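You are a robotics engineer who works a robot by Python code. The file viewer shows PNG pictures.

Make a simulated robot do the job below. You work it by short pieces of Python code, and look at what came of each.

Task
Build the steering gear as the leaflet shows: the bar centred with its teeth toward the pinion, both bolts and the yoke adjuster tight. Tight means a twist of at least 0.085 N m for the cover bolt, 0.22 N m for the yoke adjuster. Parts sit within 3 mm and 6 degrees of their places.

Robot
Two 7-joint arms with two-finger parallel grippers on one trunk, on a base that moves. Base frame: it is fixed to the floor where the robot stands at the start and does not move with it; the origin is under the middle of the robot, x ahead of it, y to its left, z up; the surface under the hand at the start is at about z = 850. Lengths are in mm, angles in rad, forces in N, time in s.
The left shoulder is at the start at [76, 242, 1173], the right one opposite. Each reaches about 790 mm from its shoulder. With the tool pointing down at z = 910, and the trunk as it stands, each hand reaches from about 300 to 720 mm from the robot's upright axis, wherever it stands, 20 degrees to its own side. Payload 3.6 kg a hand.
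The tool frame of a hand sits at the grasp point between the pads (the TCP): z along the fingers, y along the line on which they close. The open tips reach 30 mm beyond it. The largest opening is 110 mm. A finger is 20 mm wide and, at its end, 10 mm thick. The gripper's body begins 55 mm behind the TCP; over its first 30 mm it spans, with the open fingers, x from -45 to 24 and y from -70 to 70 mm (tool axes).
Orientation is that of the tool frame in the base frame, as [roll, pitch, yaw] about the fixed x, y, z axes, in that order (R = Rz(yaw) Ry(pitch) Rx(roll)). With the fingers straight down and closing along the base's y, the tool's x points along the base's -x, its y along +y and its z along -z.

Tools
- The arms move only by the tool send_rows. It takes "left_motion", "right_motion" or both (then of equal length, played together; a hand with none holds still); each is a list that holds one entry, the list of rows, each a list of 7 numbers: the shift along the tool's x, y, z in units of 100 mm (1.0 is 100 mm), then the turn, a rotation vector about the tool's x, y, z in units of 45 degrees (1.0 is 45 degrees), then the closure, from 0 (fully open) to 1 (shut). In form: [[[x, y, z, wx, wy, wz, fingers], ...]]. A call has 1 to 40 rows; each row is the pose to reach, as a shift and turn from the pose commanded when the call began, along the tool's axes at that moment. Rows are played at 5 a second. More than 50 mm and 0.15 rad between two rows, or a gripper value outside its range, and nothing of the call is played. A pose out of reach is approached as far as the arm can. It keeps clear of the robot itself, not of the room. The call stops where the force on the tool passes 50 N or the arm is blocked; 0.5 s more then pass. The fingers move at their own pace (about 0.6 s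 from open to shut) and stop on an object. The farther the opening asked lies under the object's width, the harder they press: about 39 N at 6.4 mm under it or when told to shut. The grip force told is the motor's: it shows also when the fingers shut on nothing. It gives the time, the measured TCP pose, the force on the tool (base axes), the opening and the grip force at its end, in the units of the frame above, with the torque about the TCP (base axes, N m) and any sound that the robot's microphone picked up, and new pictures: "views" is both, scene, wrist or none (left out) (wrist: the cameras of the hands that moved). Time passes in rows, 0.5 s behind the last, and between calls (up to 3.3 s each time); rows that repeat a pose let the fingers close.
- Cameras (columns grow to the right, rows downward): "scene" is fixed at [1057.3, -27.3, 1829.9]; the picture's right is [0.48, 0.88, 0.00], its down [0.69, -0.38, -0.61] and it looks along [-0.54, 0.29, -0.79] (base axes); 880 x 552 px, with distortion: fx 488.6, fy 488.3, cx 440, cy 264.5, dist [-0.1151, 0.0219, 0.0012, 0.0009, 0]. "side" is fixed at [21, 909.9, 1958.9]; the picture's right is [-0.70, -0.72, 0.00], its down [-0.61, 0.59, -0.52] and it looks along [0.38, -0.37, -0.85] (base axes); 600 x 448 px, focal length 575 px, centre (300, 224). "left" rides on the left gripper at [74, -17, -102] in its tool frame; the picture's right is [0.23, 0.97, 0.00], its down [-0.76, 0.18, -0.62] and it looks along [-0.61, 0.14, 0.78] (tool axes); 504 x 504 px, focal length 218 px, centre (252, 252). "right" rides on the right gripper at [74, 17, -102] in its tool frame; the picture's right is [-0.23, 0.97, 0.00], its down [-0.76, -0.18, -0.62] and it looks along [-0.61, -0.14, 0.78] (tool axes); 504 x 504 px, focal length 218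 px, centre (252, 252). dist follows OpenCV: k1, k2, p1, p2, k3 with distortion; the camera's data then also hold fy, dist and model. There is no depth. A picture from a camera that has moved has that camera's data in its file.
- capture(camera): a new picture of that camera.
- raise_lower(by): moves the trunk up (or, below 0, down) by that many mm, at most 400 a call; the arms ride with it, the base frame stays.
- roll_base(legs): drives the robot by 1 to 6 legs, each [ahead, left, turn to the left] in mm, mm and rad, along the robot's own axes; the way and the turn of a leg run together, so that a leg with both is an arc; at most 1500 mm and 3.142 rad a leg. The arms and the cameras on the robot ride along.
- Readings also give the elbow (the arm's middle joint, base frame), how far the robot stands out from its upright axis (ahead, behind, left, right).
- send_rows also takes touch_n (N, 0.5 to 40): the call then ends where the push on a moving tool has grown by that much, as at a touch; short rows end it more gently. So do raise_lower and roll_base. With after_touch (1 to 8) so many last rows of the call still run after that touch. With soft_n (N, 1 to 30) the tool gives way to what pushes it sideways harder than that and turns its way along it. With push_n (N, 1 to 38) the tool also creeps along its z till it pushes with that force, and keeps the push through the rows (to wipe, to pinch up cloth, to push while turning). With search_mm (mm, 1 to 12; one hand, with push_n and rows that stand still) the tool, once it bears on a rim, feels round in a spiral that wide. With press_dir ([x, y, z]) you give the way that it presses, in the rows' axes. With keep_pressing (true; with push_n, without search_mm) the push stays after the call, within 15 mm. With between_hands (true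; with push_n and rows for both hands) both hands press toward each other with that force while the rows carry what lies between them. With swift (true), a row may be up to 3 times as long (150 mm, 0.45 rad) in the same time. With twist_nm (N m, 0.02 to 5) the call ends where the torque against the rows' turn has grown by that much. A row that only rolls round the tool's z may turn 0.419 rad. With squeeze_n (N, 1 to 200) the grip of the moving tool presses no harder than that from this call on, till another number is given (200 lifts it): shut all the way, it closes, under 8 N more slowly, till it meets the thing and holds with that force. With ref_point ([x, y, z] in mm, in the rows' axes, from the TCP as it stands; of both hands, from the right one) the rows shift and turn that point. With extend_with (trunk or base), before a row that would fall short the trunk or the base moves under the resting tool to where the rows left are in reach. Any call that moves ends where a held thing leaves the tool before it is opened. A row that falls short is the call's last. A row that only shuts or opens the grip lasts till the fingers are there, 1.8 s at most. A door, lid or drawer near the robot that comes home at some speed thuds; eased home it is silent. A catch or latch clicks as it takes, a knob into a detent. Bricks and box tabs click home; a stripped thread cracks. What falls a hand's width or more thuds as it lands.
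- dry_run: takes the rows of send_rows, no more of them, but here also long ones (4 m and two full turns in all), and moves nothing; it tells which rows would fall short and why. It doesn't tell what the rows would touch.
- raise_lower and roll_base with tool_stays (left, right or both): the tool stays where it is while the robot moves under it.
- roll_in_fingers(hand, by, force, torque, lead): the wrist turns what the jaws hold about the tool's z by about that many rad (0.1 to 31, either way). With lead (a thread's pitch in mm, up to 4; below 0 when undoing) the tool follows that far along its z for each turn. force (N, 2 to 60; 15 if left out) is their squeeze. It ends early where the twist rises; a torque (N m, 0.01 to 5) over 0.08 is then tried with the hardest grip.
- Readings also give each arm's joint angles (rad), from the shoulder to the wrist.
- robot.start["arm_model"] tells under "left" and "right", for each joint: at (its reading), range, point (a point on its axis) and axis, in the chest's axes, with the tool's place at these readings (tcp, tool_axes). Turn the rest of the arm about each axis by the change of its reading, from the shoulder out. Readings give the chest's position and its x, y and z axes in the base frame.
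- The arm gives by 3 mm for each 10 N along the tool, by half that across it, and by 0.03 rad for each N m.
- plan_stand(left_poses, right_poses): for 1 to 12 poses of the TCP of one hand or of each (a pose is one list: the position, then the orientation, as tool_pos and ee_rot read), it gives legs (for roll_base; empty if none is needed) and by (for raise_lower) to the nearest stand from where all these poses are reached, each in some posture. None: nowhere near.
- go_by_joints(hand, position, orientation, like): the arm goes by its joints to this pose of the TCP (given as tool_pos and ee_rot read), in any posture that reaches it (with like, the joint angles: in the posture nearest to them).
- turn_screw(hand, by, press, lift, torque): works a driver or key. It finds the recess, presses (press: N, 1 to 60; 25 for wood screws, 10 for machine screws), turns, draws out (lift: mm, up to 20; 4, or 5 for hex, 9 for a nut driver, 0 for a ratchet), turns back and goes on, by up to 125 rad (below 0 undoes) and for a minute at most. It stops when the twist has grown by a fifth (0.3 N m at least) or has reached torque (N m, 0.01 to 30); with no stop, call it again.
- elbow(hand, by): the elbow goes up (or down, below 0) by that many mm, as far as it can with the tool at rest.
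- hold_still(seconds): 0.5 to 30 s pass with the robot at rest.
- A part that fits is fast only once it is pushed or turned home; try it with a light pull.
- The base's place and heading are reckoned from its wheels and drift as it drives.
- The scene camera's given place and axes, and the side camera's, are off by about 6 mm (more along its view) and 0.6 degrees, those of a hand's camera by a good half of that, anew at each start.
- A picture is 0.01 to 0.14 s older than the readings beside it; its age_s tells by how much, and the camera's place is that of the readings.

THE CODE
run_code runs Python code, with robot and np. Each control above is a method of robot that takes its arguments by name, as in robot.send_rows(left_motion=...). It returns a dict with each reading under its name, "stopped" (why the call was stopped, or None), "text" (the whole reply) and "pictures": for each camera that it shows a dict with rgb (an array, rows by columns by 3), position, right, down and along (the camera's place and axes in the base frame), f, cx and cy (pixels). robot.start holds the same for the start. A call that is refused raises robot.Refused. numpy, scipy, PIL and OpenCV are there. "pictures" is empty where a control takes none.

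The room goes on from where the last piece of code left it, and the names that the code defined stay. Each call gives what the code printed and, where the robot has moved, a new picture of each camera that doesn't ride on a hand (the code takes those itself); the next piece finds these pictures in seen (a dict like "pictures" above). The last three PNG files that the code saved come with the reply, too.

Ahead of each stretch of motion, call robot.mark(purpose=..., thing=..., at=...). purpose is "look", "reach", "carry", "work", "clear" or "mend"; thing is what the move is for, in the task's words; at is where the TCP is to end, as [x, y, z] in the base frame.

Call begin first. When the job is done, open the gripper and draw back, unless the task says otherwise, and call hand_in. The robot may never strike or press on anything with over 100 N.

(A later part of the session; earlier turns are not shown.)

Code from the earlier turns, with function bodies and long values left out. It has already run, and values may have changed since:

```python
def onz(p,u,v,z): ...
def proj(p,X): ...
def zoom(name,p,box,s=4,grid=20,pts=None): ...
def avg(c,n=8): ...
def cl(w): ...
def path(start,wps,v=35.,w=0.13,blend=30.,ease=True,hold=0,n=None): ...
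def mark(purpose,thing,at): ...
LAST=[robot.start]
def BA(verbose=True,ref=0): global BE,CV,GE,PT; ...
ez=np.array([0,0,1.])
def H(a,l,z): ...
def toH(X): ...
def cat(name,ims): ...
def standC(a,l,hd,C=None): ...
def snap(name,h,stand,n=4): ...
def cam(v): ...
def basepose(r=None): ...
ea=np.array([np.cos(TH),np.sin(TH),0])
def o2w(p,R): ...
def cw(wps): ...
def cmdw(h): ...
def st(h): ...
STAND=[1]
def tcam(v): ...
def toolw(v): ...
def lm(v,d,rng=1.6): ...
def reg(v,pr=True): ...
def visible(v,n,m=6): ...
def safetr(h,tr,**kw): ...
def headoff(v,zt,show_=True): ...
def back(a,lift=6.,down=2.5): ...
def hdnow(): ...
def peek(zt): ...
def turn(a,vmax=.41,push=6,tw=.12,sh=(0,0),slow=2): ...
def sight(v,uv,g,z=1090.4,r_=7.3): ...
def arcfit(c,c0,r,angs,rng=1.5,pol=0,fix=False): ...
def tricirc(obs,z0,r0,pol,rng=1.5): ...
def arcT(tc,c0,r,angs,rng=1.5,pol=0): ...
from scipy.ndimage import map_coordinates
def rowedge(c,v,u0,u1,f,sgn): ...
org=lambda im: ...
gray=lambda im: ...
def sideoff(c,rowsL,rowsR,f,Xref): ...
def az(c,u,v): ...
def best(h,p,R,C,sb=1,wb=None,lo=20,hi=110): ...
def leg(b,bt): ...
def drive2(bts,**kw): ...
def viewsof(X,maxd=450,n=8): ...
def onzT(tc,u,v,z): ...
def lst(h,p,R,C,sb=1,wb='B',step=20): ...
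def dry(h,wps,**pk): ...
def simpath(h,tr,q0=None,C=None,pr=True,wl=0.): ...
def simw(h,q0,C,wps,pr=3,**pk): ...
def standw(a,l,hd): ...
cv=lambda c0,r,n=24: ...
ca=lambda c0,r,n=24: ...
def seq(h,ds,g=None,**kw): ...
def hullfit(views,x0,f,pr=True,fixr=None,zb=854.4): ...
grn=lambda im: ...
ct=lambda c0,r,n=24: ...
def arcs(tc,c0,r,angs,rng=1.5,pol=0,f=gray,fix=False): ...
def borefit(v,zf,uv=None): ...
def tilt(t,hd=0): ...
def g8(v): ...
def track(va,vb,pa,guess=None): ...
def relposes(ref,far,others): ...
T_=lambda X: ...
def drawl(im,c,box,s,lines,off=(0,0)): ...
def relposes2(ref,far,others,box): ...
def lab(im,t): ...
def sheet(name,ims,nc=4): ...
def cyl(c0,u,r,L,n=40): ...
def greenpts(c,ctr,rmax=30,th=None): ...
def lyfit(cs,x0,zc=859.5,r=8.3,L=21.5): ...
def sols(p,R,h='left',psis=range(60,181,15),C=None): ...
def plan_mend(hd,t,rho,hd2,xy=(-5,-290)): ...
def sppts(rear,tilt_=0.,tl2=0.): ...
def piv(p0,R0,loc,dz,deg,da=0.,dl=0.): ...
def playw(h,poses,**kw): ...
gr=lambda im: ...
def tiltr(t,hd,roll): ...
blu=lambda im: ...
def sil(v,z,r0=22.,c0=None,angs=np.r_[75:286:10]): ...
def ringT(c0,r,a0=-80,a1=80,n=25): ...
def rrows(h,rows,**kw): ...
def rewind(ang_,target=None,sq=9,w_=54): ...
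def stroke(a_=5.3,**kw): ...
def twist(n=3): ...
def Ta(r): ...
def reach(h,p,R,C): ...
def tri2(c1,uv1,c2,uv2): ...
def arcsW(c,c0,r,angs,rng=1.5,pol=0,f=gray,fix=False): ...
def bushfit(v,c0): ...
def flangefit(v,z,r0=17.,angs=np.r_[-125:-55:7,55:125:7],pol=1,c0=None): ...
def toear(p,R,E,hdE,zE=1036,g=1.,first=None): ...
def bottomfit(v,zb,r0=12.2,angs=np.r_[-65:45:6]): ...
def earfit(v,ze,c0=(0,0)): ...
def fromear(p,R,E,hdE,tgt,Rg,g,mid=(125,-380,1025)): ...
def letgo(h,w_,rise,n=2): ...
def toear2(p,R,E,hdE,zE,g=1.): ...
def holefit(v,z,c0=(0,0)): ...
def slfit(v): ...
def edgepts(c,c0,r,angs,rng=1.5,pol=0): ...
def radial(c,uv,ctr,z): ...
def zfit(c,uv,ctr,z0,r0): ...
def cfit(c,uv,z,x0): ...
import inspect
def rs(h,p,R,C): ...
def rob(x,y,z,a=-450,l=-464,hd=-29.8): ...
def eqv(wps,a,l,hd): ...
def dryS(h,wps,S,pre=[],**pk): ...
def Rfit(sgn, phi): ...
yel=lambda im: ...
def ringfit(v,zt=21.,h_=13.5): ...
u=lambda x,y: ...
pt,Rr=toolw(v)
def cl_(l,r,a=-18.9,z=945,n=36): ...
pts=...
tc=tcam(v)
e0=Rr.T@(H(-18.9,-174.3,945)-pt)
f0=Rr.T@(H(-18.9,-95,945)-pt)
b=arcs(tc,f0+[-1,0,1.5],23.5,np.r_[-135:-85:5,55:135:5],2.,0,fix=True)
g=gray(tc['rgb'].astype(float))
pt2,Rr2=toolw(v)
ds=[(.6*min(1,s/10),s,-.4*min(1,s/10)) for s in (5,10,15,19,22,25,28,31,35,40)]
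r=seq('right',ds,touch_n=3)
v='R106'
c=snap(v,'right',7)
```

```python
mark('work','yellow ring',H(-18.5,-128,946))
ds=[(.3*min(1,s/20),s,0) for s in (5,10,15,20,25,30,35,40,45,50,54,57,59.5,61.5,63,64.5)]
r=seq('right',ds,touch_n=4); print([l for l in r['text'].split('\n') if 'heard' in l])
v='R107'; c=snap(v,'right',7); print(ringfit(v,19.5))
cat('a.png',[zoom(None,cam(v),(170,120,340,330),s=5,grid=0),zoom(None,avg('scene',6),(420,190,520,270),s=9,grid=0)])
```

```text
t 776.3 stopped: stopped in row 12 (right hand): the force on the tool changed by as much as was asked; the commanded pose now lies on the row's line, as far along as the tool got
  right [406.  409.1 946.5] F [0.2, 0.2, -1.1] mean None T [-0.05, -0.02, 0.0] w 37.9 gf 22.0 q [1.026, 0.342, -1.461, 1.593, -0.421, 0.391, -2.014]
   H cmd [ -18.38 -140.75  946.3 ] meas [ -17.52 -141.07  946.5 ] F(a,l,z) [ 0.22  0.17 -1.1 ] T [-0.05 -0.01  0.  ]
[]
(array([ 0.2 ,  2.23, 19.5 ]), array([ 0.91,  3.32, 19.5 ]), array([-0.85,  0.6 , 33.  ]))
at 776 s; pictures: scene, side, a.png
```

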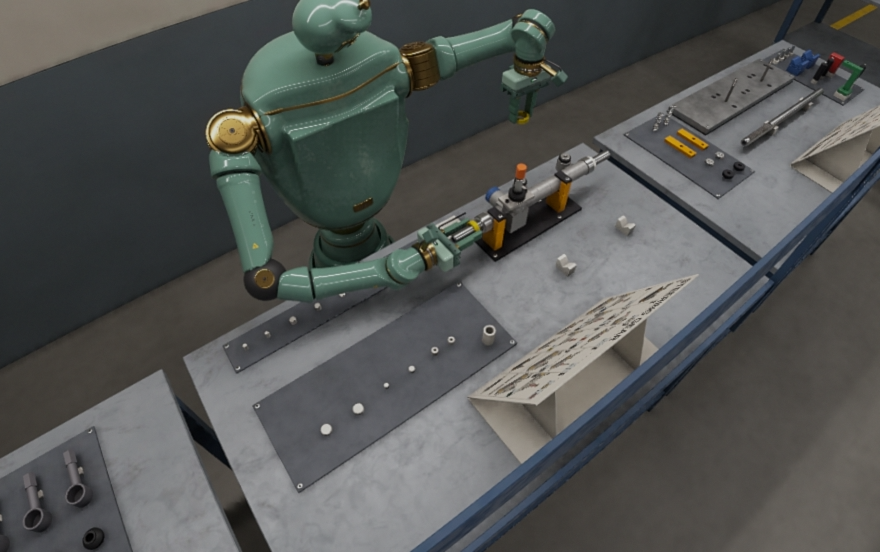

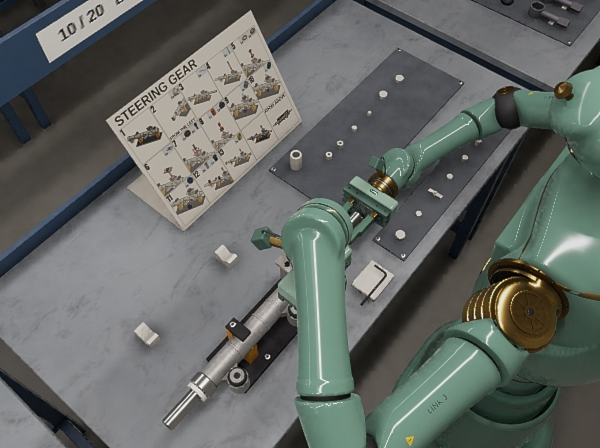

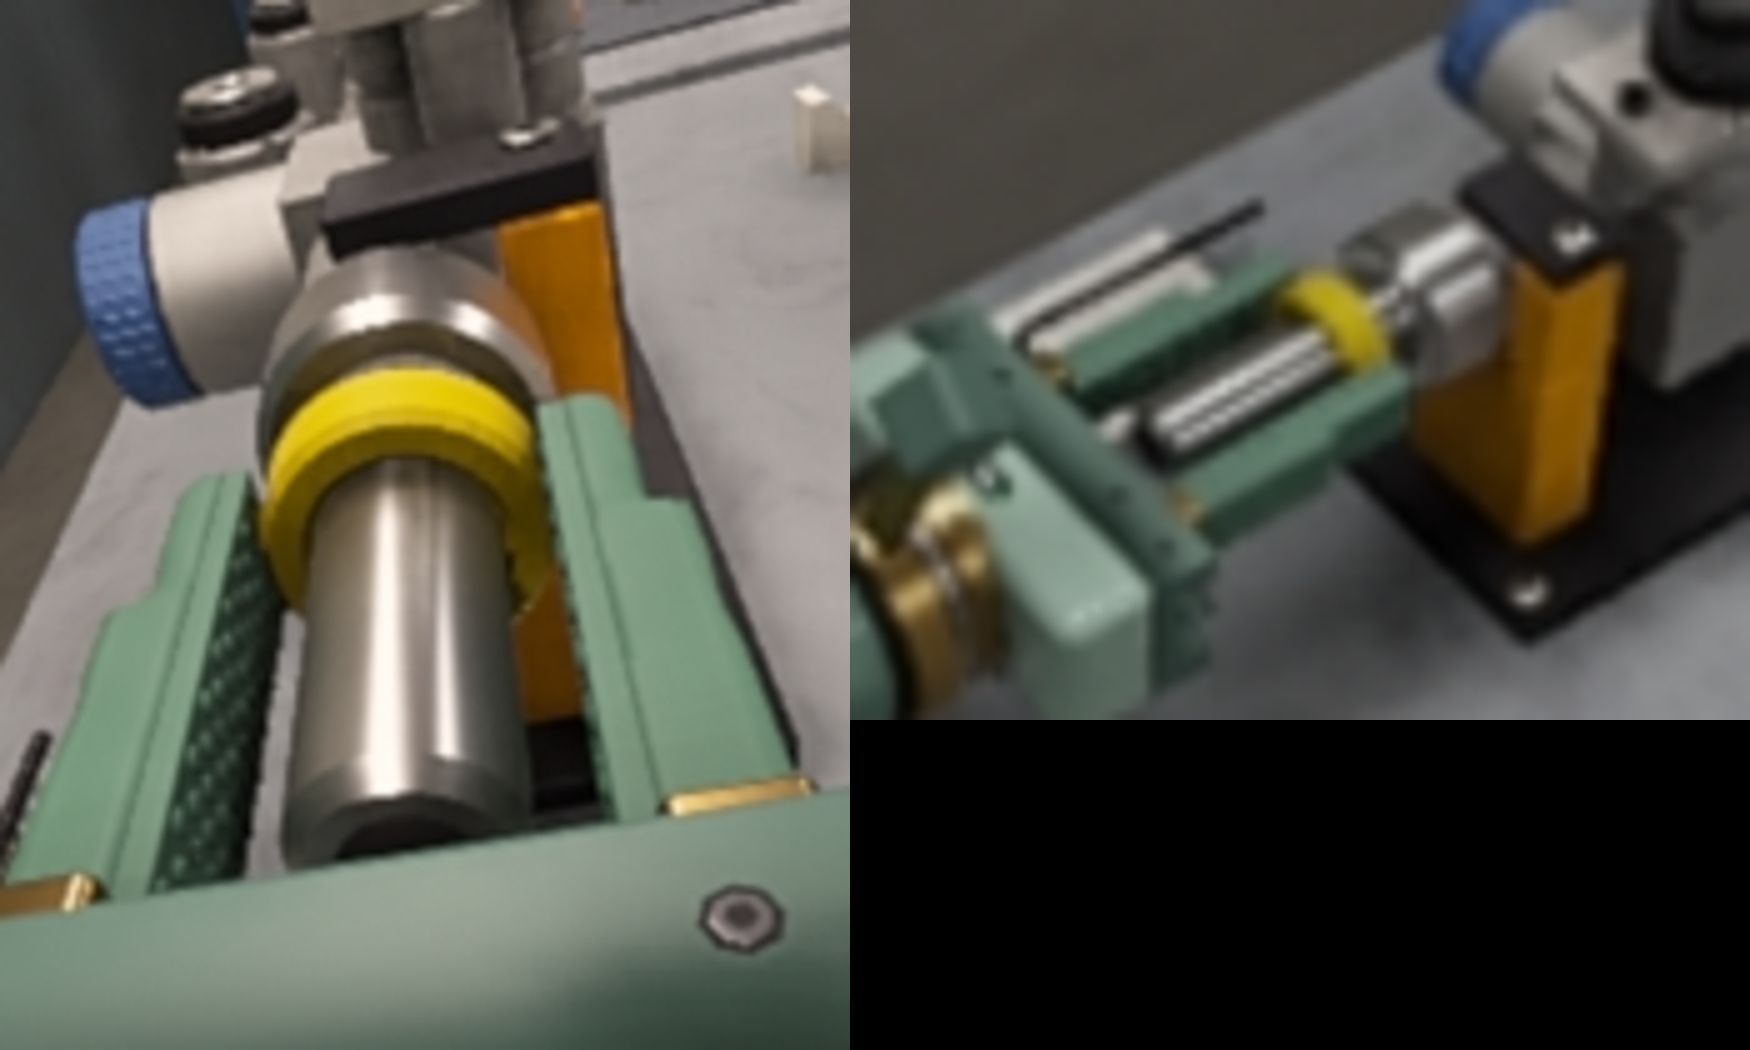

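```python
S0=avg('side',10); SC0=avg('scene',10)
def barshift(ref,cur,box=(155,398,196,436)):
    import cv2
    a=gray(ref['rgb'].astype(float)); b=gray(cur['rgb'].astype(float))
    pa,pb=proj(ref,H(-18.9,374,945)),proj(ref,H(-18.9,375,945)); d=pb-pa
    yy,xx=np.mgrid[box[1]:box[3],box[0]:box[2]]; out=[]
    ss=np.arange(-12,12.01,.1); A=a[yy,xx]; A=(A-A.mean())/A.std()
    for s in ss:
        B=map_coordinates(b,[yy+d[1]*s,xx+d[0]*s],order=3); B=(B-B.mean())/B.std(); out.append(np.mean((A-B)**2))
    return round(ss[np.argmin(out)],2),round(min(out),4)
ds=[(0,s,0) for s in (1,2,3,4,5,6,7,8,9,10)]
r=seq('right',ds,touch_n=8); print([l for l in r['text'].split('\n') if 'heard' in l])
print('bar shift',barshift(S0,avg('side',10)))
v='R108'; c=snap(v,'right',7)
cat('a.png',[zoom(None,cam(v),(170,120,340,330),s=5,grid=0),zoom(None,avg('scene',6),(420,190,520,270),s=9,grid=0)])
```

```text
t 778.8 stopped: None
  right [405.2 418.6 946.4] F [0.2, -0.9, -2.0] mean None T [-0.06, 0.01, -0.01] w 37.9 gf 22.1 q [1.028, 0.314, -1.464, 1.574, -0.424, 0.379, -2.007]
   H cmd [ -18.38 -130.75  946.3 ] meas [ -17.4  -131.53  946.4 ] F(a,l,z) [ 0.09 -0.92 -2.  ] T [-0.06  0.02 -0.01]
[]
bar shift (np.float64(-0.0), np.float64(0.0015))
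at 780 s; pictures: scene, side, a.png
```

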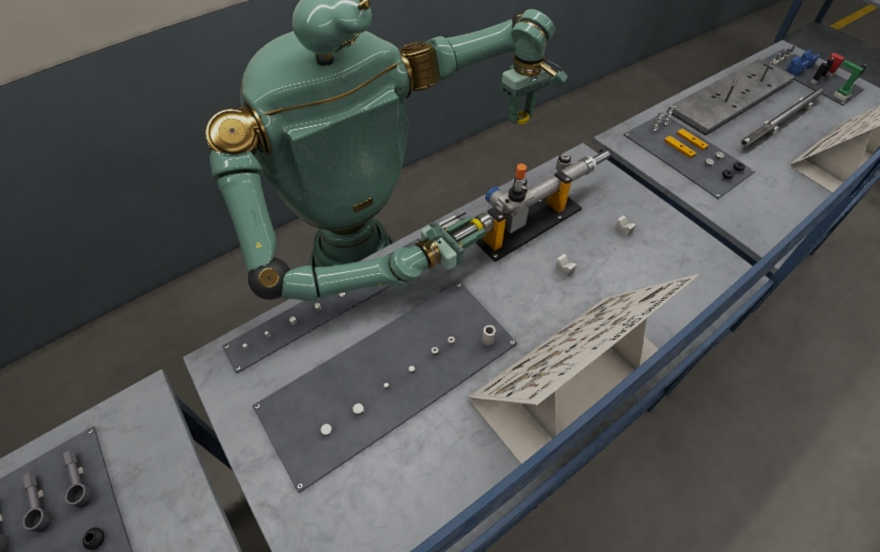

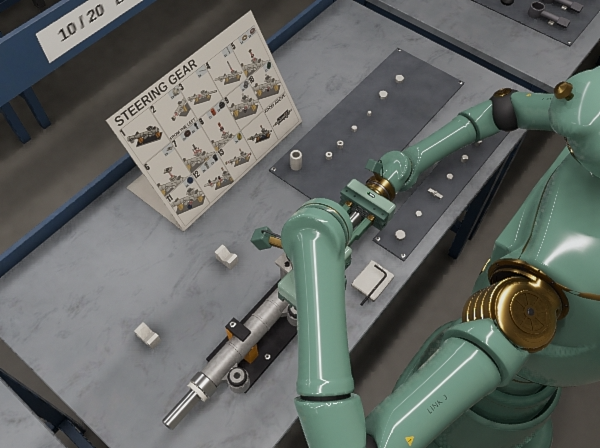

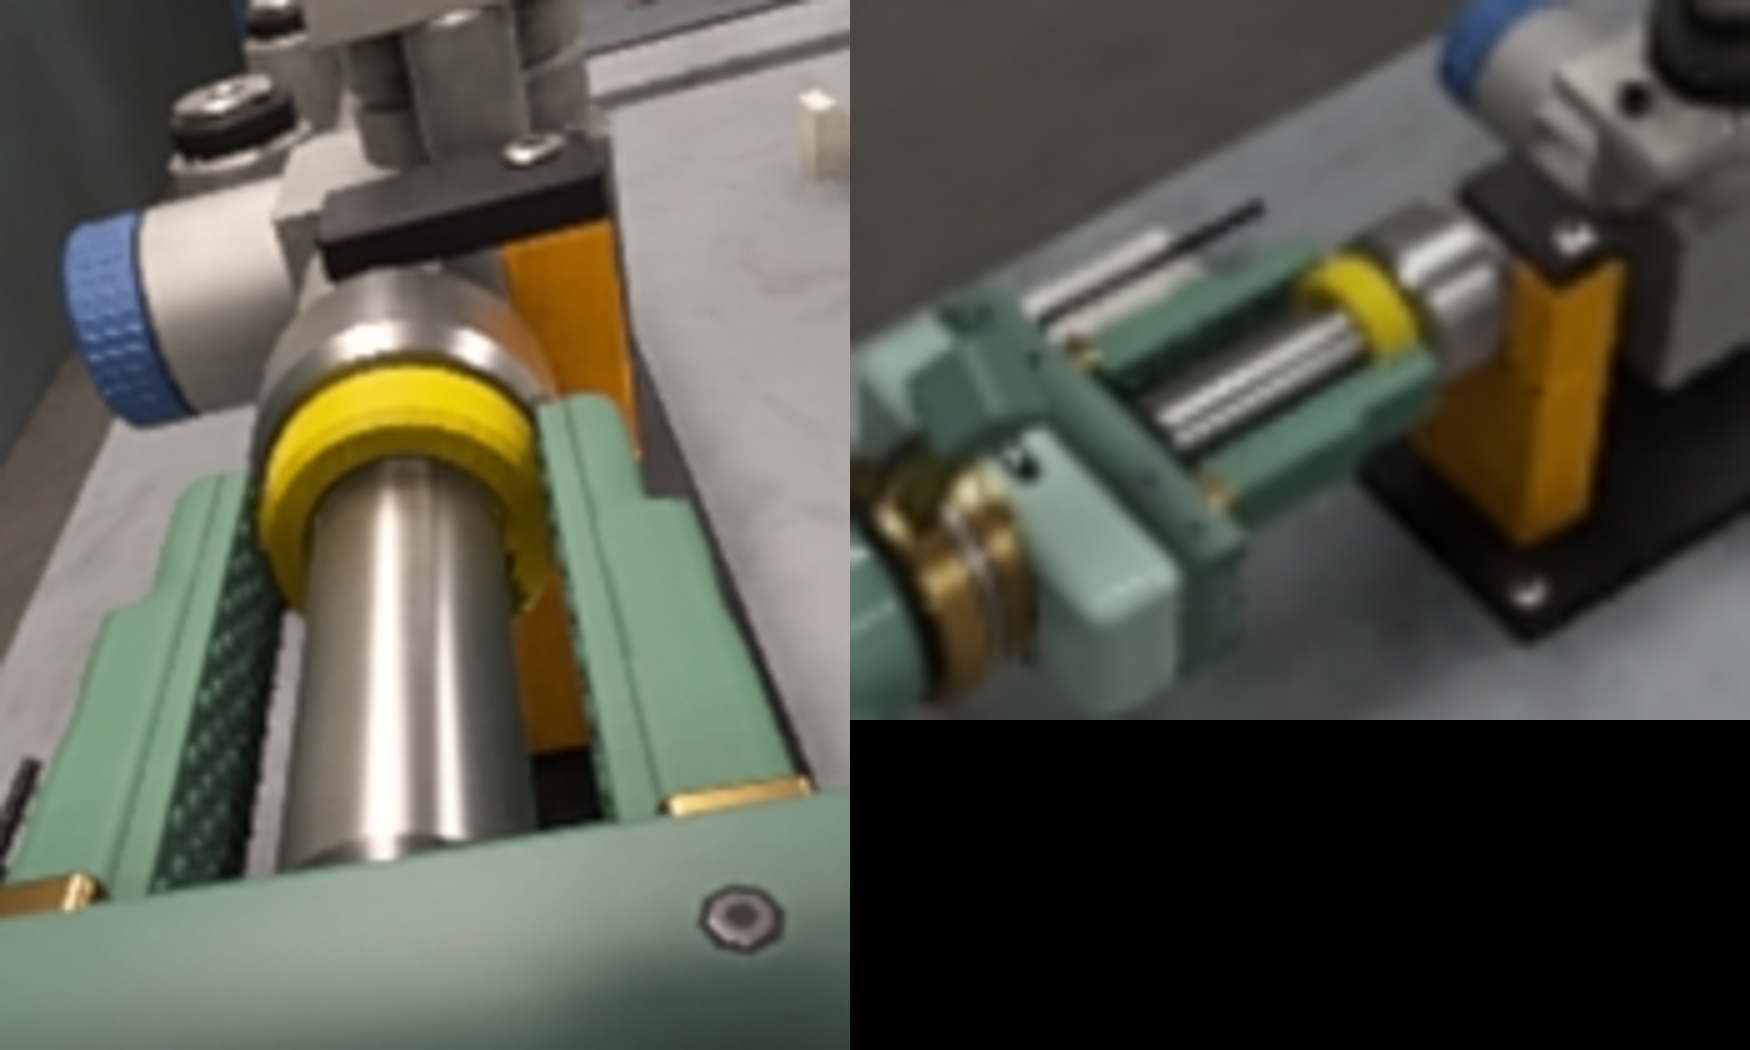

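```python
ds=[(0,s,-.3) for s in (1,2,3,4,5,6,7,8,9)]
r=seq('right',ds,touch_n=13); print([l for l in r['text'].split('\n') if 'heard' in l])
print('bar shift',barshift(S0,avg('side',10)))
v='R109'; c=snap(v,'right',7)
cat('a.png',[zoom(None,cam(v),(170,120,340,330),s=5,grid=0),zoom(None,avg('scene',6),(420,190,520,270),s=9,grid=0)])
```

```text
t 782.0 stopped: stopped in row 9 (right hand): the force on the tool changed by as much as was asked; the commanded pose now lies on the row's line, as far along as the tool got
  right [403.4 419.7 945.6] F [0.1, -5.1, 1.9] mean None T [-0.02, 0.03, -0.02] w 37.9 gf 22.1 q [1.023, 0.304, -1.461, 1.564, -0.429, 0.38, -2.007]
   H cmd [ -19.18 -126.97  944.98] meas [ -19.08 -130.26  945.6 ] F(a,l,z) [-0.52 -5.07  1.9 ] T [-0.02  0.03 -0.02]
[]
bar shift (np.float64(-0.0), np.float64(0.0112))
at 783 s; pictures: scene, side, a.png
```

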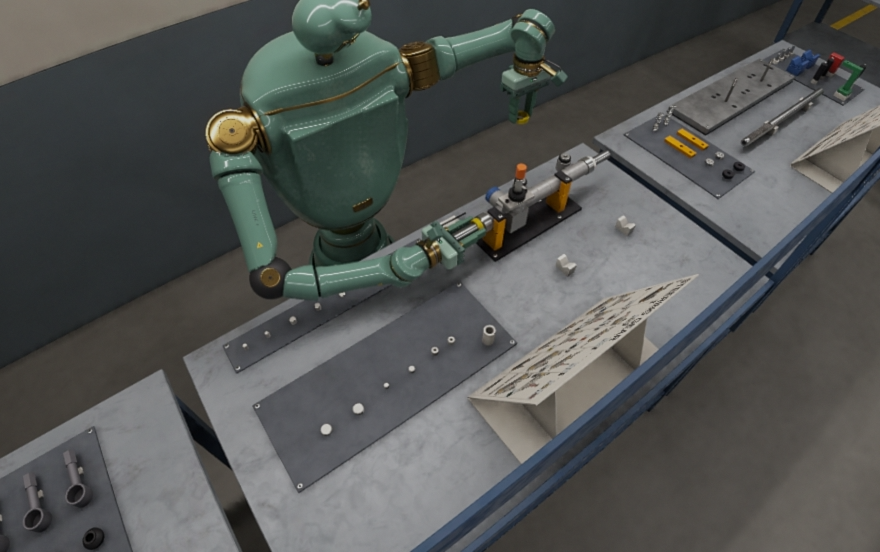

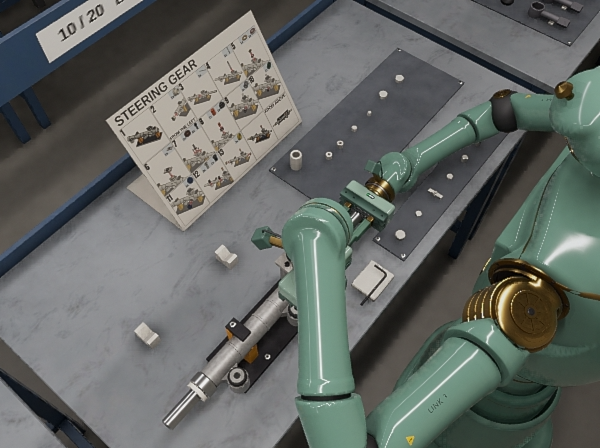

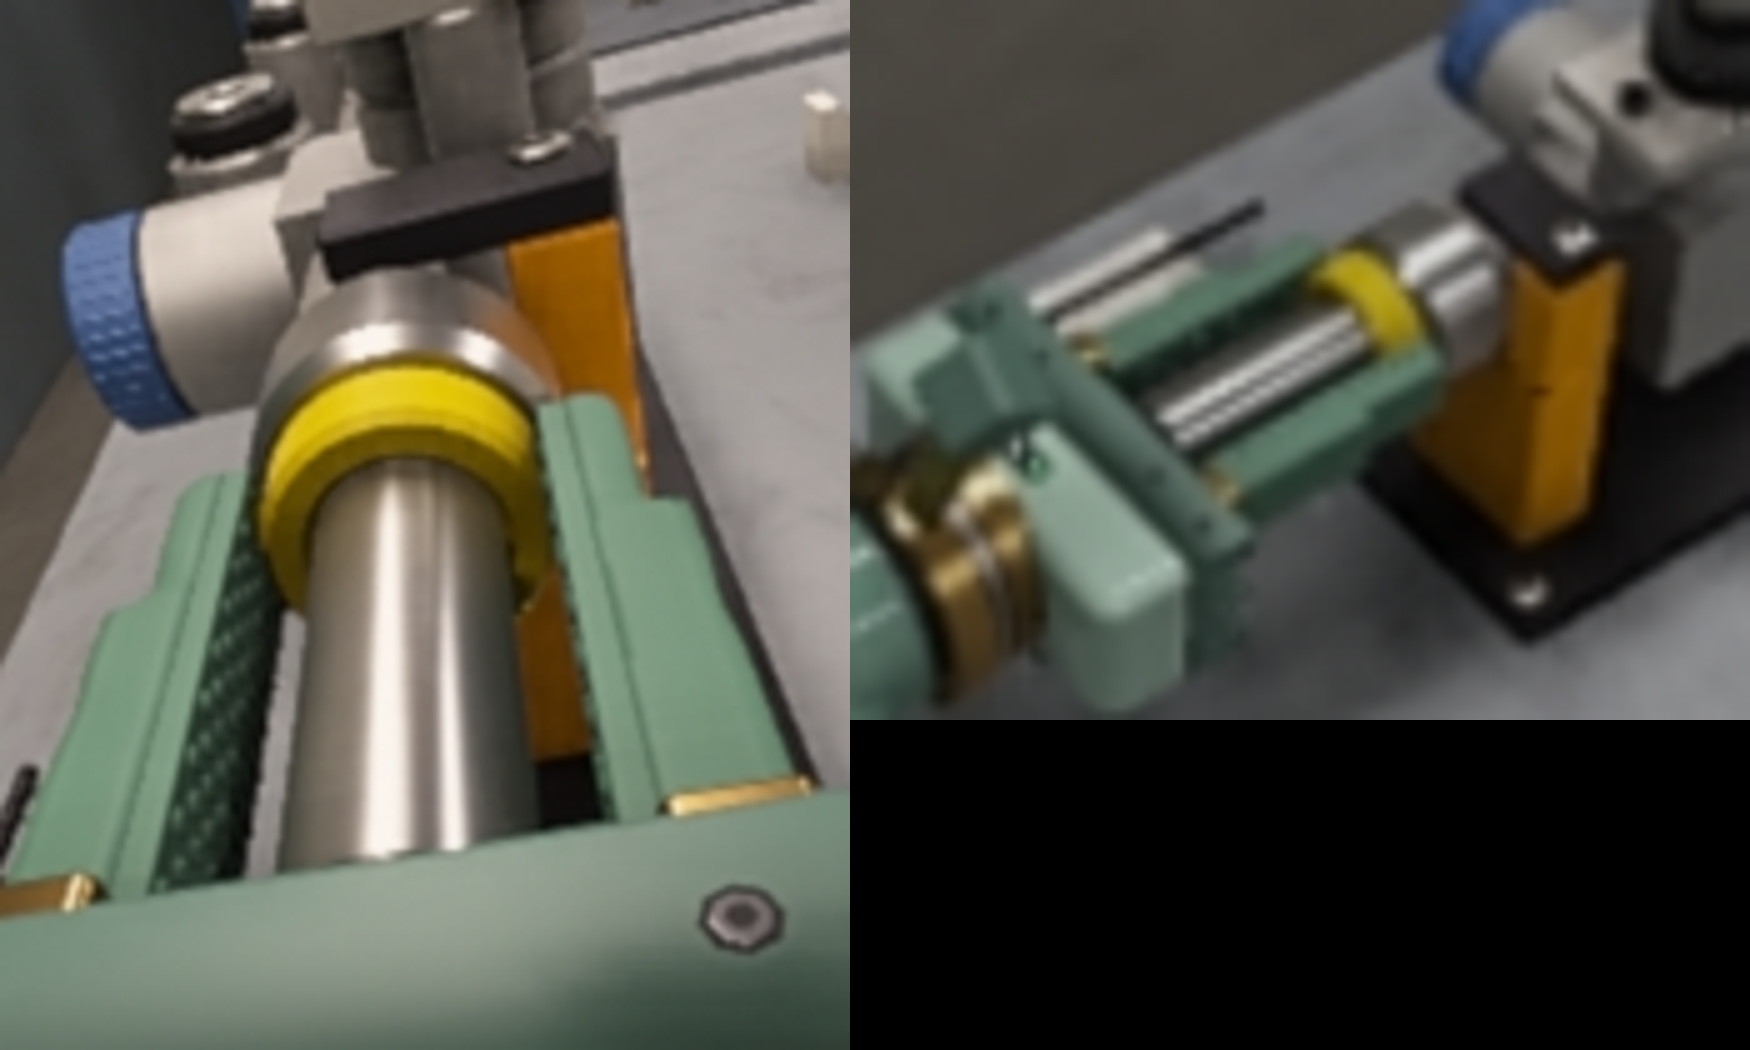

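```python
ds=[(0,s,.4) for s in (2,4,6,8,9.5)]
r=seq('right',ds,touch_n=19); print([l for l in r['text'].split('\n') if 'heard' in l])
print('bar shift',barshift(S0,avg('side',10)))
v='R110'; c=snap(v,'right',7)
tc=tcam(v); print(arcs(tc,np.array([-1.3,0,33.]),19.7,np.r_[-50:41:8],1.5,-1,f=yel,fix=True),arcs(tcam('R108'),np.array([-1.3,0,33.]),19.7,np.r_[-50:41:8],1.5,-1,f=yel,fix=True))
cat('a.png',[zoom(None,cam(v),(200,160,300,250),s=9,grid=0),zoom(None,avg('scene',10),(460,205,505,245),s=20,grid=0)])
```

```text
t 784.9 stopped: None
  right [403.5 419.8 945.6] F [-1.1, -23.3, 0.2] mean None T [0.01, -0.05, 0.12] w 38.1 gf 21.8 q [1.026, 0.297, -1.463, 1.557, -0.433, 0.382, -2.004]
   H cmd [ -18.41 -119.65  945.34] meas [ -18.97 -130.17  945.6 ] F(a,l,z) [ -3.91 -23.     0.2 ] T [ 0.   -0.05  0.12]
[]
bar shift (np.float64(0.1), np.float64(0.0154))
(array([-1.74, -0.73, 33.  ]), np.float64(19.7), np.float64(0.13)) (array([-1.62, -0.69, 33.  ]), np.float64(19.7), np.float64(0.15))
at 786 s; pictures: scene, side, a.png
```

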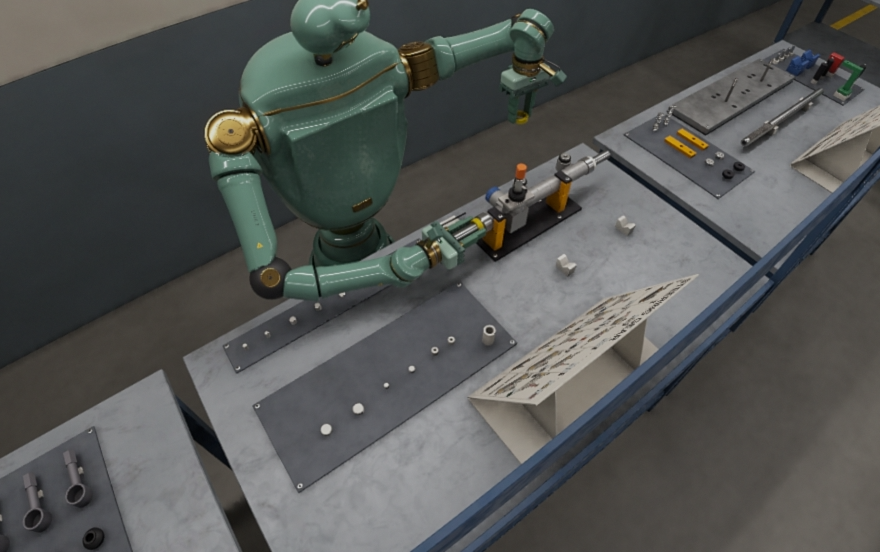

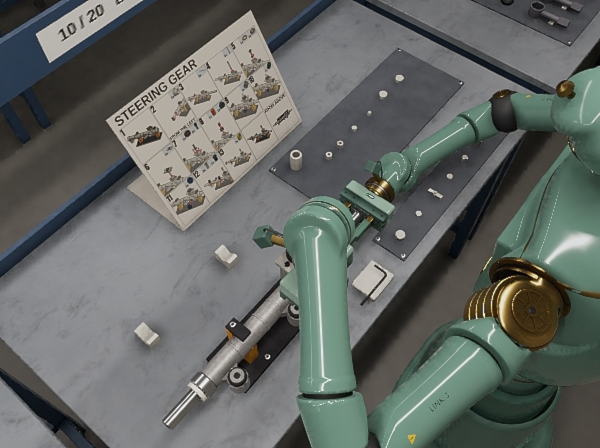

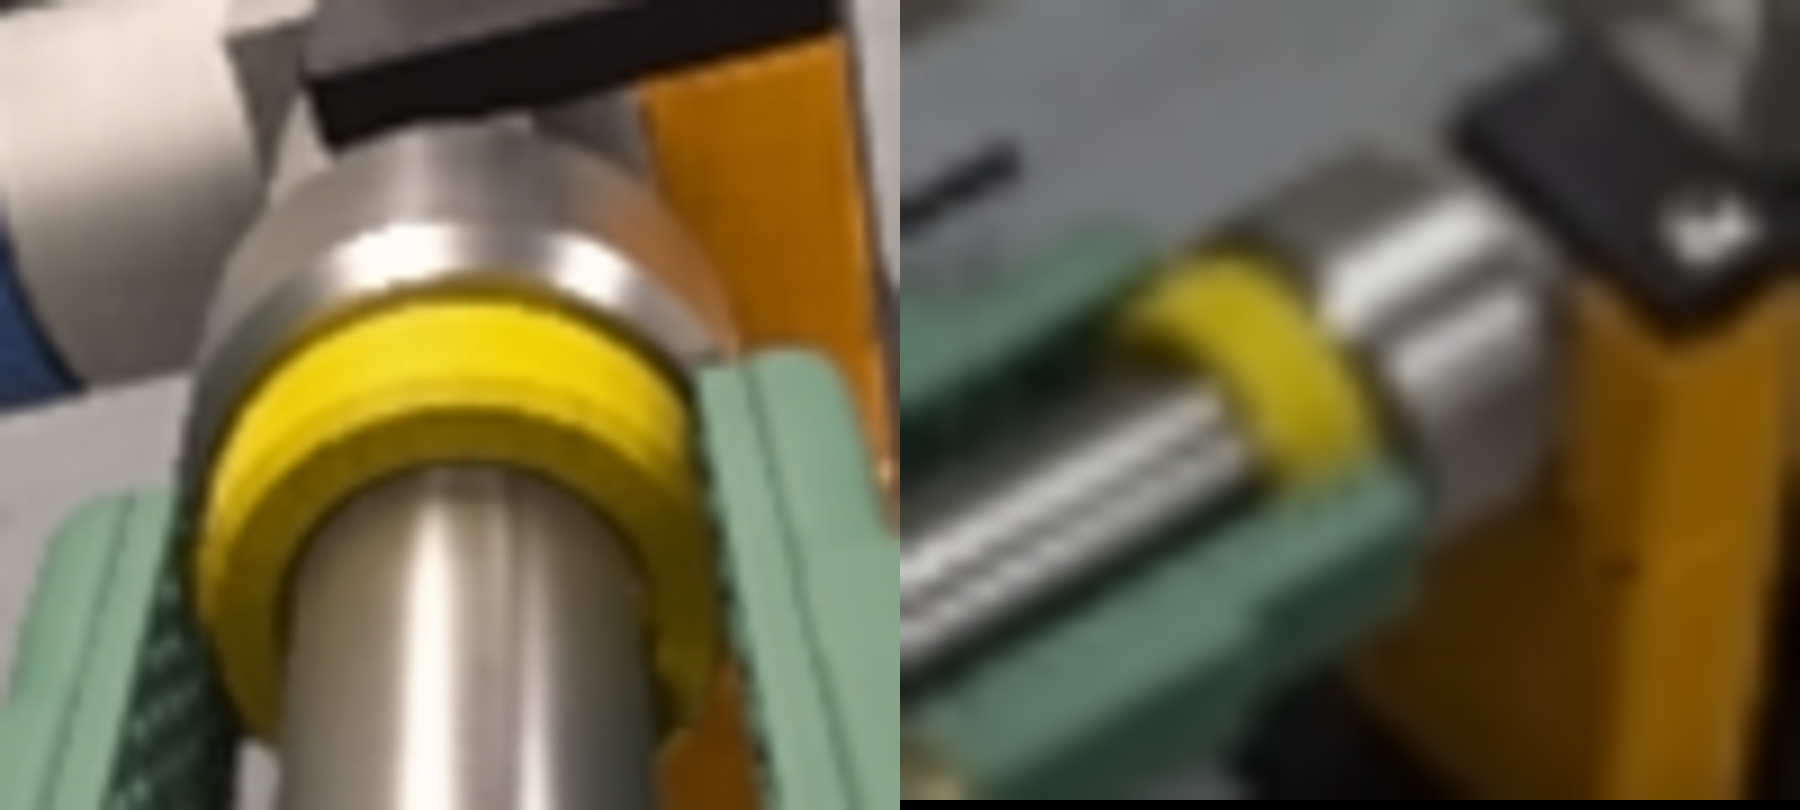

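```python
p,R=cmdw('right'); g52=cl(52)
b=basepose(); print(toH(o2w(np.r_[b[:2],0],np.eye(3))[0]))
p0=H(-18.9,-129,945.6)
tr=[(q_[0],q_[1],q_[2]) for q_ in cw([(H(-18.7,-125,945.6),R,1.),(p0,R,1.),(p0,R,g52),(p0,R,g52)])]
w=[(H(-18.9,-150,946),R,g52),(H(-25,-215,985),R,g52),(H(-100,-465,1060),R,g52)]
tr+=path(tr[-1],cw(w),v=42,w=.13,blend=20)
mark('clear','yellow ring',H(-100,-465,1060))
r=safetr('right',tr)
print('bar shift',barshift(S0,avg('side',10)))
v='R111'; c=snap(v,'right',7)
cat('a.png',[zoom(None,cam(v),(220,60,380,220),s=6,grid=0),zoom(None,avg('scene',10),(440,195,515,255),s=13,grid=0)])
```

```text
[-438.8  -271.21    0.  ]
t 790.4 stopped: None
  right [ 357.1   78.5 1059.9] F [0.1, -0.4, -0.1] mean None T [0.04, 0.02, 0.02] w 52.2 gf 0.0 q [0.915, 1.456, -1.19, 2.183, -0.325, 0.997, -2.22]
   H cmd [-100. -465. 1060.] meas [ -98.02 -465.42 1059.9 ] F(a,l,z) [ 0.05 -0.41 -0.1 ] T [0.04 0.02 0.02]
bar shift (np.float64(-0.0), np.float64(0.017))
at 790 s; pictures: scene, side, a.png
```

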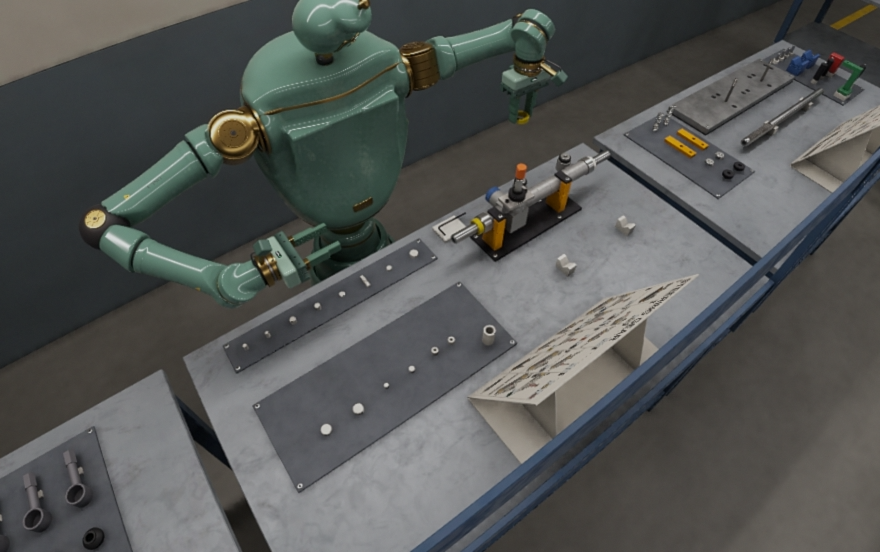

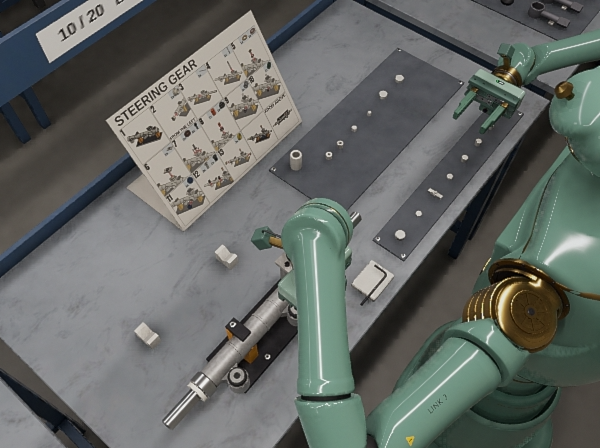

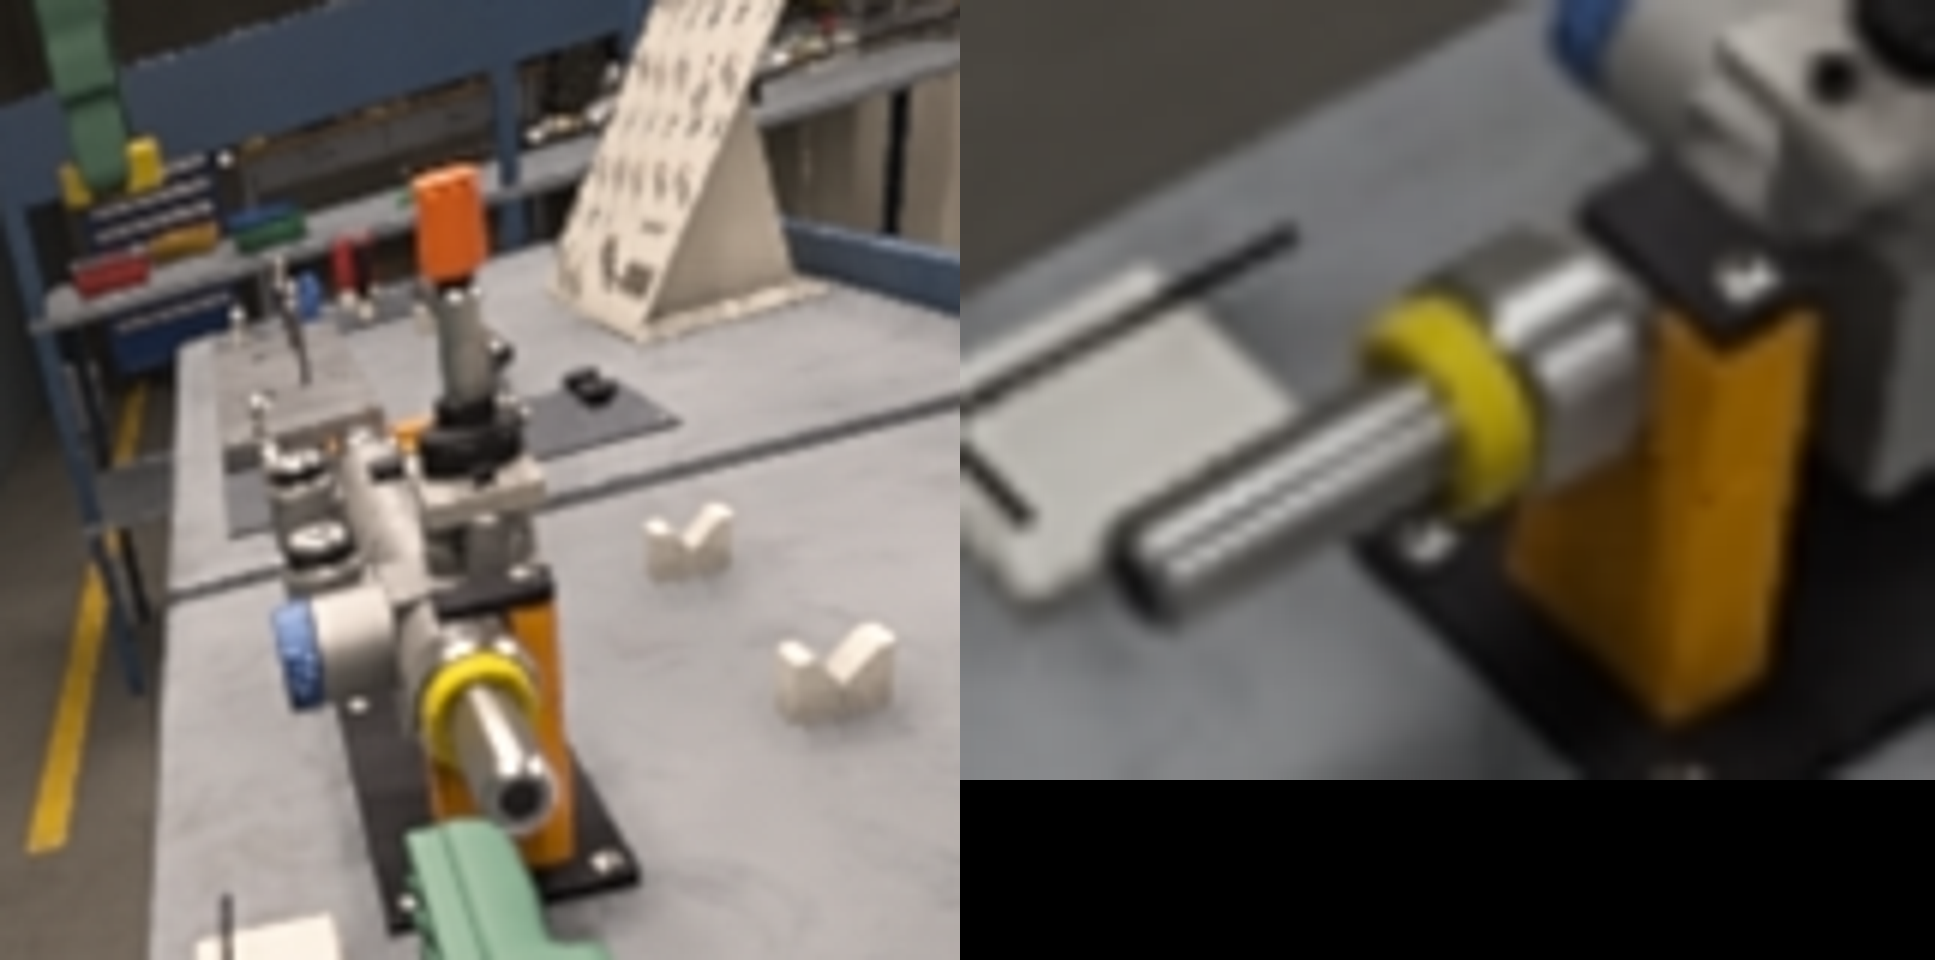

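```python
b_now=basepose(); qL=np.array(LAST[0]['left_joint angles']); print(qL)
for S in [(-440,80,0),(-440,140,0),(-440,200,0),(-440,260,0)]:
    C=standC(*S); print(S)
    for phi in (0,15):
        Rf=Rfit(-1,phi)
        w=[(H(-25,470,985),Rf,1.),(H(-18.9,430,945.3),Rf,1.)]
        q3=simw('left',qL,C,w); q4=simw('left',q3,C,[(H(-18.9,338,945.3),Rf,1.)])
        print('   ',phi,dryS('left',w+[(H(-18.9,338,945.3),Rf,1.)],S))
    sols(H(-18.9,380,945),Rfit(-1,0),'left',range(60,121,20),C)
```

```text
[ 2.03  1.48 -1.33  2.23 -2.25  2.6  -0.25]
(-440, 80, 0)
20 margins [0.95 0.75 0.39 0.27 0.65 0.32 0.08] end [ 1.56  1.16 -2.17  1.23 -0.41  1.93 -2.92] elb [-218.  593. 1132.]
5 margins [1.38 1.41 0.4  0.99 2.47 0.97 0.1 ] end [ 1.59  1.13 -2.16  1.52 -0.21  1.52 -2.77] elb [-210.  589. 1135.]
    0 (22, 'every row is in reach')
19 margins [0.95 0.78 0.48 0.29 0.65 0.32 0.37] end [ 1.51  1.17 -2.08  1.23 -0.44  1.92 -2.63] elb [-222.  594. 1127.]
5 margins [1.43 1.39 0.48 0.99 2.44 0.98 0.39] end [ 1.53  1.15 -2.08  1.52 -0.25  1.51 -2.48] elb [-215.  591. 1129.]
    15 (21, 'every row is in reach')
  psi 60 1 B [ 0.38  0.86 -0.21  1.4  -1.32  1.94 -2.24] m 0.76 elb [-286.  550.  976.]
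  psi 80 1 B [ 0.53  1.06 -0.61  1.4  -0.97  1.77 -2.36] m 0.64 elb [-277.  581. 1026.]
  psi 100 1 A [ 0.94  1.19 -1.25  1.4  -2.76 -1.68  1.61] m 0.10 elb [-255.  597. 1079.]
  psi 100 1 B [ 0.94  1.19 -1.25  1.4  -0.64  1.68 -2.55] m 0.45 elb [-255.  597. 1079.]
  psi 120 1 A [ 1.51  1.17 -2.06  1.4  -2.46 -1.69  1.38] m 0.40 elb [-222.  595. 1128.]
  psi 120 1 B [ 1.51  1.17 -2.06  1.4  -0.34  1.69 -2.79] m 0.22 elb [-222.  595. 1128.]
(-440, 140, 0)
20 margins [0.95 0.77 0.43 0.26 0.65 0.32 0.21] end [ 1.56  1.15 -2.13  1.43 -0.29  1.65 -2.8 ] elb [-216.  652. 1133.]
5 margins [1.4  1.41 0.44 0.87 2.59 1.24 0.22] end [ 1.56  1.07 -2.11  1.64 -0.1   1.29 -2.71] elb [-194.  639. 1129.]
    0 (22, 'every row is in reach')
19 margins [0.96 0.8  0.52 0.28 0.66 0.32 0.5 ] end [ 1.5   1.17 -2.04  1.43 -0.33  1.64 -2.5 ] elb [-220.  654. 1127.]
5 margins [1.46 1.4  0.52 0.87 2.55 1.25 0.51] end [ 1.5   1.09 -2.02  1.64 -0.14  1.28 -2.41] elb [-200.  641. 1122.]
    15 (21, 'every row is in reach')
  psi 60 1 A [ 0.38  0.84 -0.3   1.56  2.94 -1.69  2.07] m -0.08 elb [-286.  603.  969.]
  psi 60 1 B [ 0.38  0.84 -0.3   1.56 -1.22  1.69 -2.1 ] m 0.90 elb [-286.  603.  969.]
  psi 80 1 B [ 0.57  1.04 -0.72  1.56 -0.86  1.51 -2.25] m 0.76 elb [-270.  637. 1023.]
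  psi 100 1 A [ 1.03  1.16 -1.39  1.56 -2.82 -1.43  1.48] m 0.04 elb [-242.  652. 1080.]
  psi 100 1 B [ 1.03  1.16 -1.39  1.56 -0.5   1.43 -2.48] m 0.53 elb [-242.  652. 1080.]
  psi 120 1 A [ 1.59  1.11 -2.15  1.56 -2.48 -1.45  1.22] m 0.38 elb [-205.  646. 1134.]
  psi 120 1 B [ 1.59  1.11 -2.15  1.56 -0.17  1.45 -2.75] m 0.25 elb [-205.  646. 1134.]
(-440, 200, 0)
20 margins [0.95 0.8  0.51 0.23 0.66 0.32 0.31] end [ 1.5   1.12 -2.03  1.57 -0.21  1.4  -2.69] elb [-208.  707. 1125.]
5 margins [1.46 1.4  0.53 0.79 2.67 1.49 0.31] end [ 1.48  0.99 -1.99  1.72 -0.02  1.08 -2.64] elb [-177.  684. 1113.]
    0 (22, 'every row is in reach')
19 margins [0.96 0.83 0.6  0.26 0.66 0.32 0.6 ] end [ 1.45  1.13 -1.95  1.57 -0.24  1.4  -2.4 ] elb [-212.  708. 1119.]
5 margins [1.52 1.41 0.61 0.79 2.63 1.49 0.61] end [ 1.42  1.01 -1.92  1.72 -0.07  1.07 -2.34] elb [-182.  686. 1106.]
    15 (21, 'every row is in reach')
  psi 60 1 A [ 0.43  0.81 -0.44  1.67  2.83 -1.45  1.99] m 0.03 elb [-275.  655.  964.]
  psi 60 1 B [ 0.43  0.81 -0.44  1.67 -1.15  1.45 -1.99] m 0.85 elb [-275.  655.  964.]
  psi 80 1 B [ 0.68  1.01 -0.89  1.67 -0.76  1.27 -2.17] m 0.83 elb [-252.  689. 1021.]
  psi 100 1 A [ 1.15  1.1  -1.55  1.67 -2.84 -1.2   1.36] m 0.02 elb [-219.  701. 1081.]
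  psi 100 1 B [ 1.15  1.1  -1.55  1.67 -0.36  1.2  -2.45] m 0.56 elb [-219.  701. 1081.]
  psi 120 1 A [ 1.63  1.02 -2.22  1.67 -2.44 -1.25  1.07] m 0.35 elb [-179.  690. 1138.]
  psi 120 1 B [ 1.63  1.02 -2.22  1.67  0.    1.25 -2.77] m 0.23 elb [-179.  690. 1138.]
(-440, 260, 0)
20 margins [0.96 0.84 0.64 0.19 0.66 0.32 0.42] end [ 1.39  1.06 -1.87  1.68 -0.17  1.18 -2.58] elb [-197.  756. 1106.]
5 margins [1.58 1.3  0.7  0.75 2.71 1.71 0.43] end [ 1.36  0.9  -1.83  1.76 -0.02  0.88 -2.54] elb [-161.  723. 1087.]
    0 (22, 'every row is in reach')
19 margins [0.96 0.87 0.72 0.22 0.66 0.32 0.72] end [ 1.34  1.07 -1.8   1.68 -0.21  1.17 -2.29] elb [-201.  757. 1100.]
5 margins [1.63 1.3  0.77 0.75 2.67 1.72 0.72] end [ 1.31  0.9  -1.77  1.76 -0.07  0.87 -2.23] elb [-165.  724. 1080.]
    15 (21, 'every row is in reach')
  psi 60 1 A [ 0.52  0.77 -0.62  1.73  2.73 -1.23  1.92] m 0.13 elb [-256.  703.  961.]
  psi 60 1 B [ 0.52  0.77 -0.62  1.73 -1.09  1.23 -1.89] m 0.78 elb [-256.  703.  961.]
  psi 80 1 B [ 0.81  0.94 -1.09  1.73 -0.65  1.05 -2.12] m 0.78 elb [-225.  735. 1019.]
  psi 100 1 A [ 1.26  0.99 -1.69  1.73 -2.8  -1.    1.21] m 0.06 elb [-188.  742. 1081.]
  psi 100 1 B [ 1.26  0.99 -1.69  1.73 -0.19  1.   -2.46] m 0.54 elb [-188.  742. 1081.]
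  psi 120 1 A [ 1.66  0.89 -2.26  1.73 -2.35 -1.09  0.9 ] m 0.31 elb [-148.  725. 1139.]
  psi 120 1 B [ 1.66  0.89 -2.26  1.73  0.21  1.09 -2.83] m 0.17 elb [-148.  725. 1139.]
at 790 s; pictures: scene, side
```

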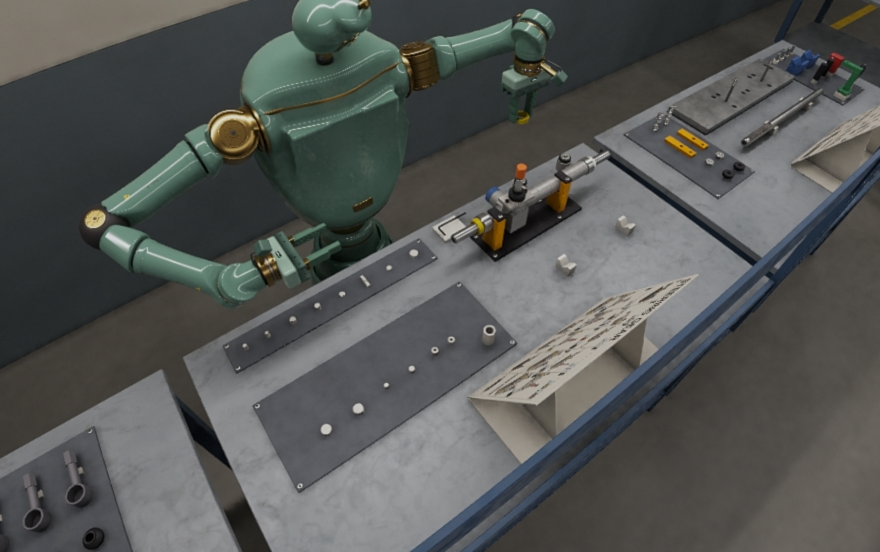

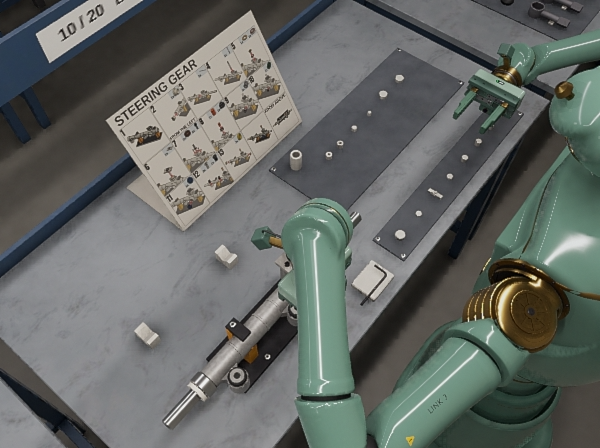

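```python
sc=avg('scene',4)
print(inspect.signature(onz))
for n,uv,z in [('gap',(596,138),851),('tray',(625,133),854),('bolt',(656,126),875),('yel',(668,140),860),('tray2',(718,196),854)]:
    print(n,toH(onz(sc,*uv,z)).round())
mark('carry','yellow ring',H(-120,495,1146))
r=drive2([standw(-440,120,0)])
STAND[0]=8; BE[8]=BE[7].copy()
st('left'); st('right')
c=snap('L215','left',8); c2=snap('R112','right',8)
ims=[]
for v in ('L215','R112'):
    ns=[n for n in ['fA','fB','fC','fD','clL','clR','sA','sB','tA','tB'] if visible(v,n)]
    print(v,ns); ims.append(zoom(None,cam(v),(0,0,504,330),s=2,grid=0,pts=proj(cam(v),np.array([PT[n] for n in ns])) if ns else None))
sheet('a.png',ims,1)
```

```text
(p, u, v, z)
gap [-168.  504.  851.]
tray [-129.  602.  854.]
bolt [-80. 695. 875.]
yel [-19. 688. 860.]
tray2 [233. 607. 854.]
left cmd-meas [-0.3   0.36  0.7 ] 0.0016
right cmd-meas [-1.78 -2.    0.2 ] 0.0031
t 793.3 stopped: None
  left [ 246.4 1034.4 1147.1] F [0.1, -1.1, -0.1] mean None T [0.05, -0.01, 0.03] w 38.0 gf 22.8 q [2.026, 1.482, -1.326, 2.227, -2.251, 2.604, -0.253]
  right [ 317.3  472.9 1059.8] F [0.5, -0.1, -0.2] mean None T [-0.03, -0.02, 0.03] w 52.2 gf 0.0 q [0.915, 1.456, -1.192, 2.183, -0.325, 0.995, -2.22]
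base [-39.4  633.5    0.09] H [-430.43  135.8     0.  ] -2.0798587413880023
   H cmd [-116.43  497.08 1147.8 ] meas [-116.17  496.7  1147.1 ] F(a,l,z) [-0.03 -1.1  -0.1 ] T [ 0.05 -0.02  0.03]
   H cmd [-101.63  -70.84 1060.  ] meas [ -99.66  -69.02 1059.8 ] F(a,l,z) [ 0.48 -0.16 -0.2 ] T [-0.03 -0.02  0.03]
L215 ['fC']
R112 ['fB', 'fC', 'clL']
at 793 s; pictures: scene, side, a.png
```

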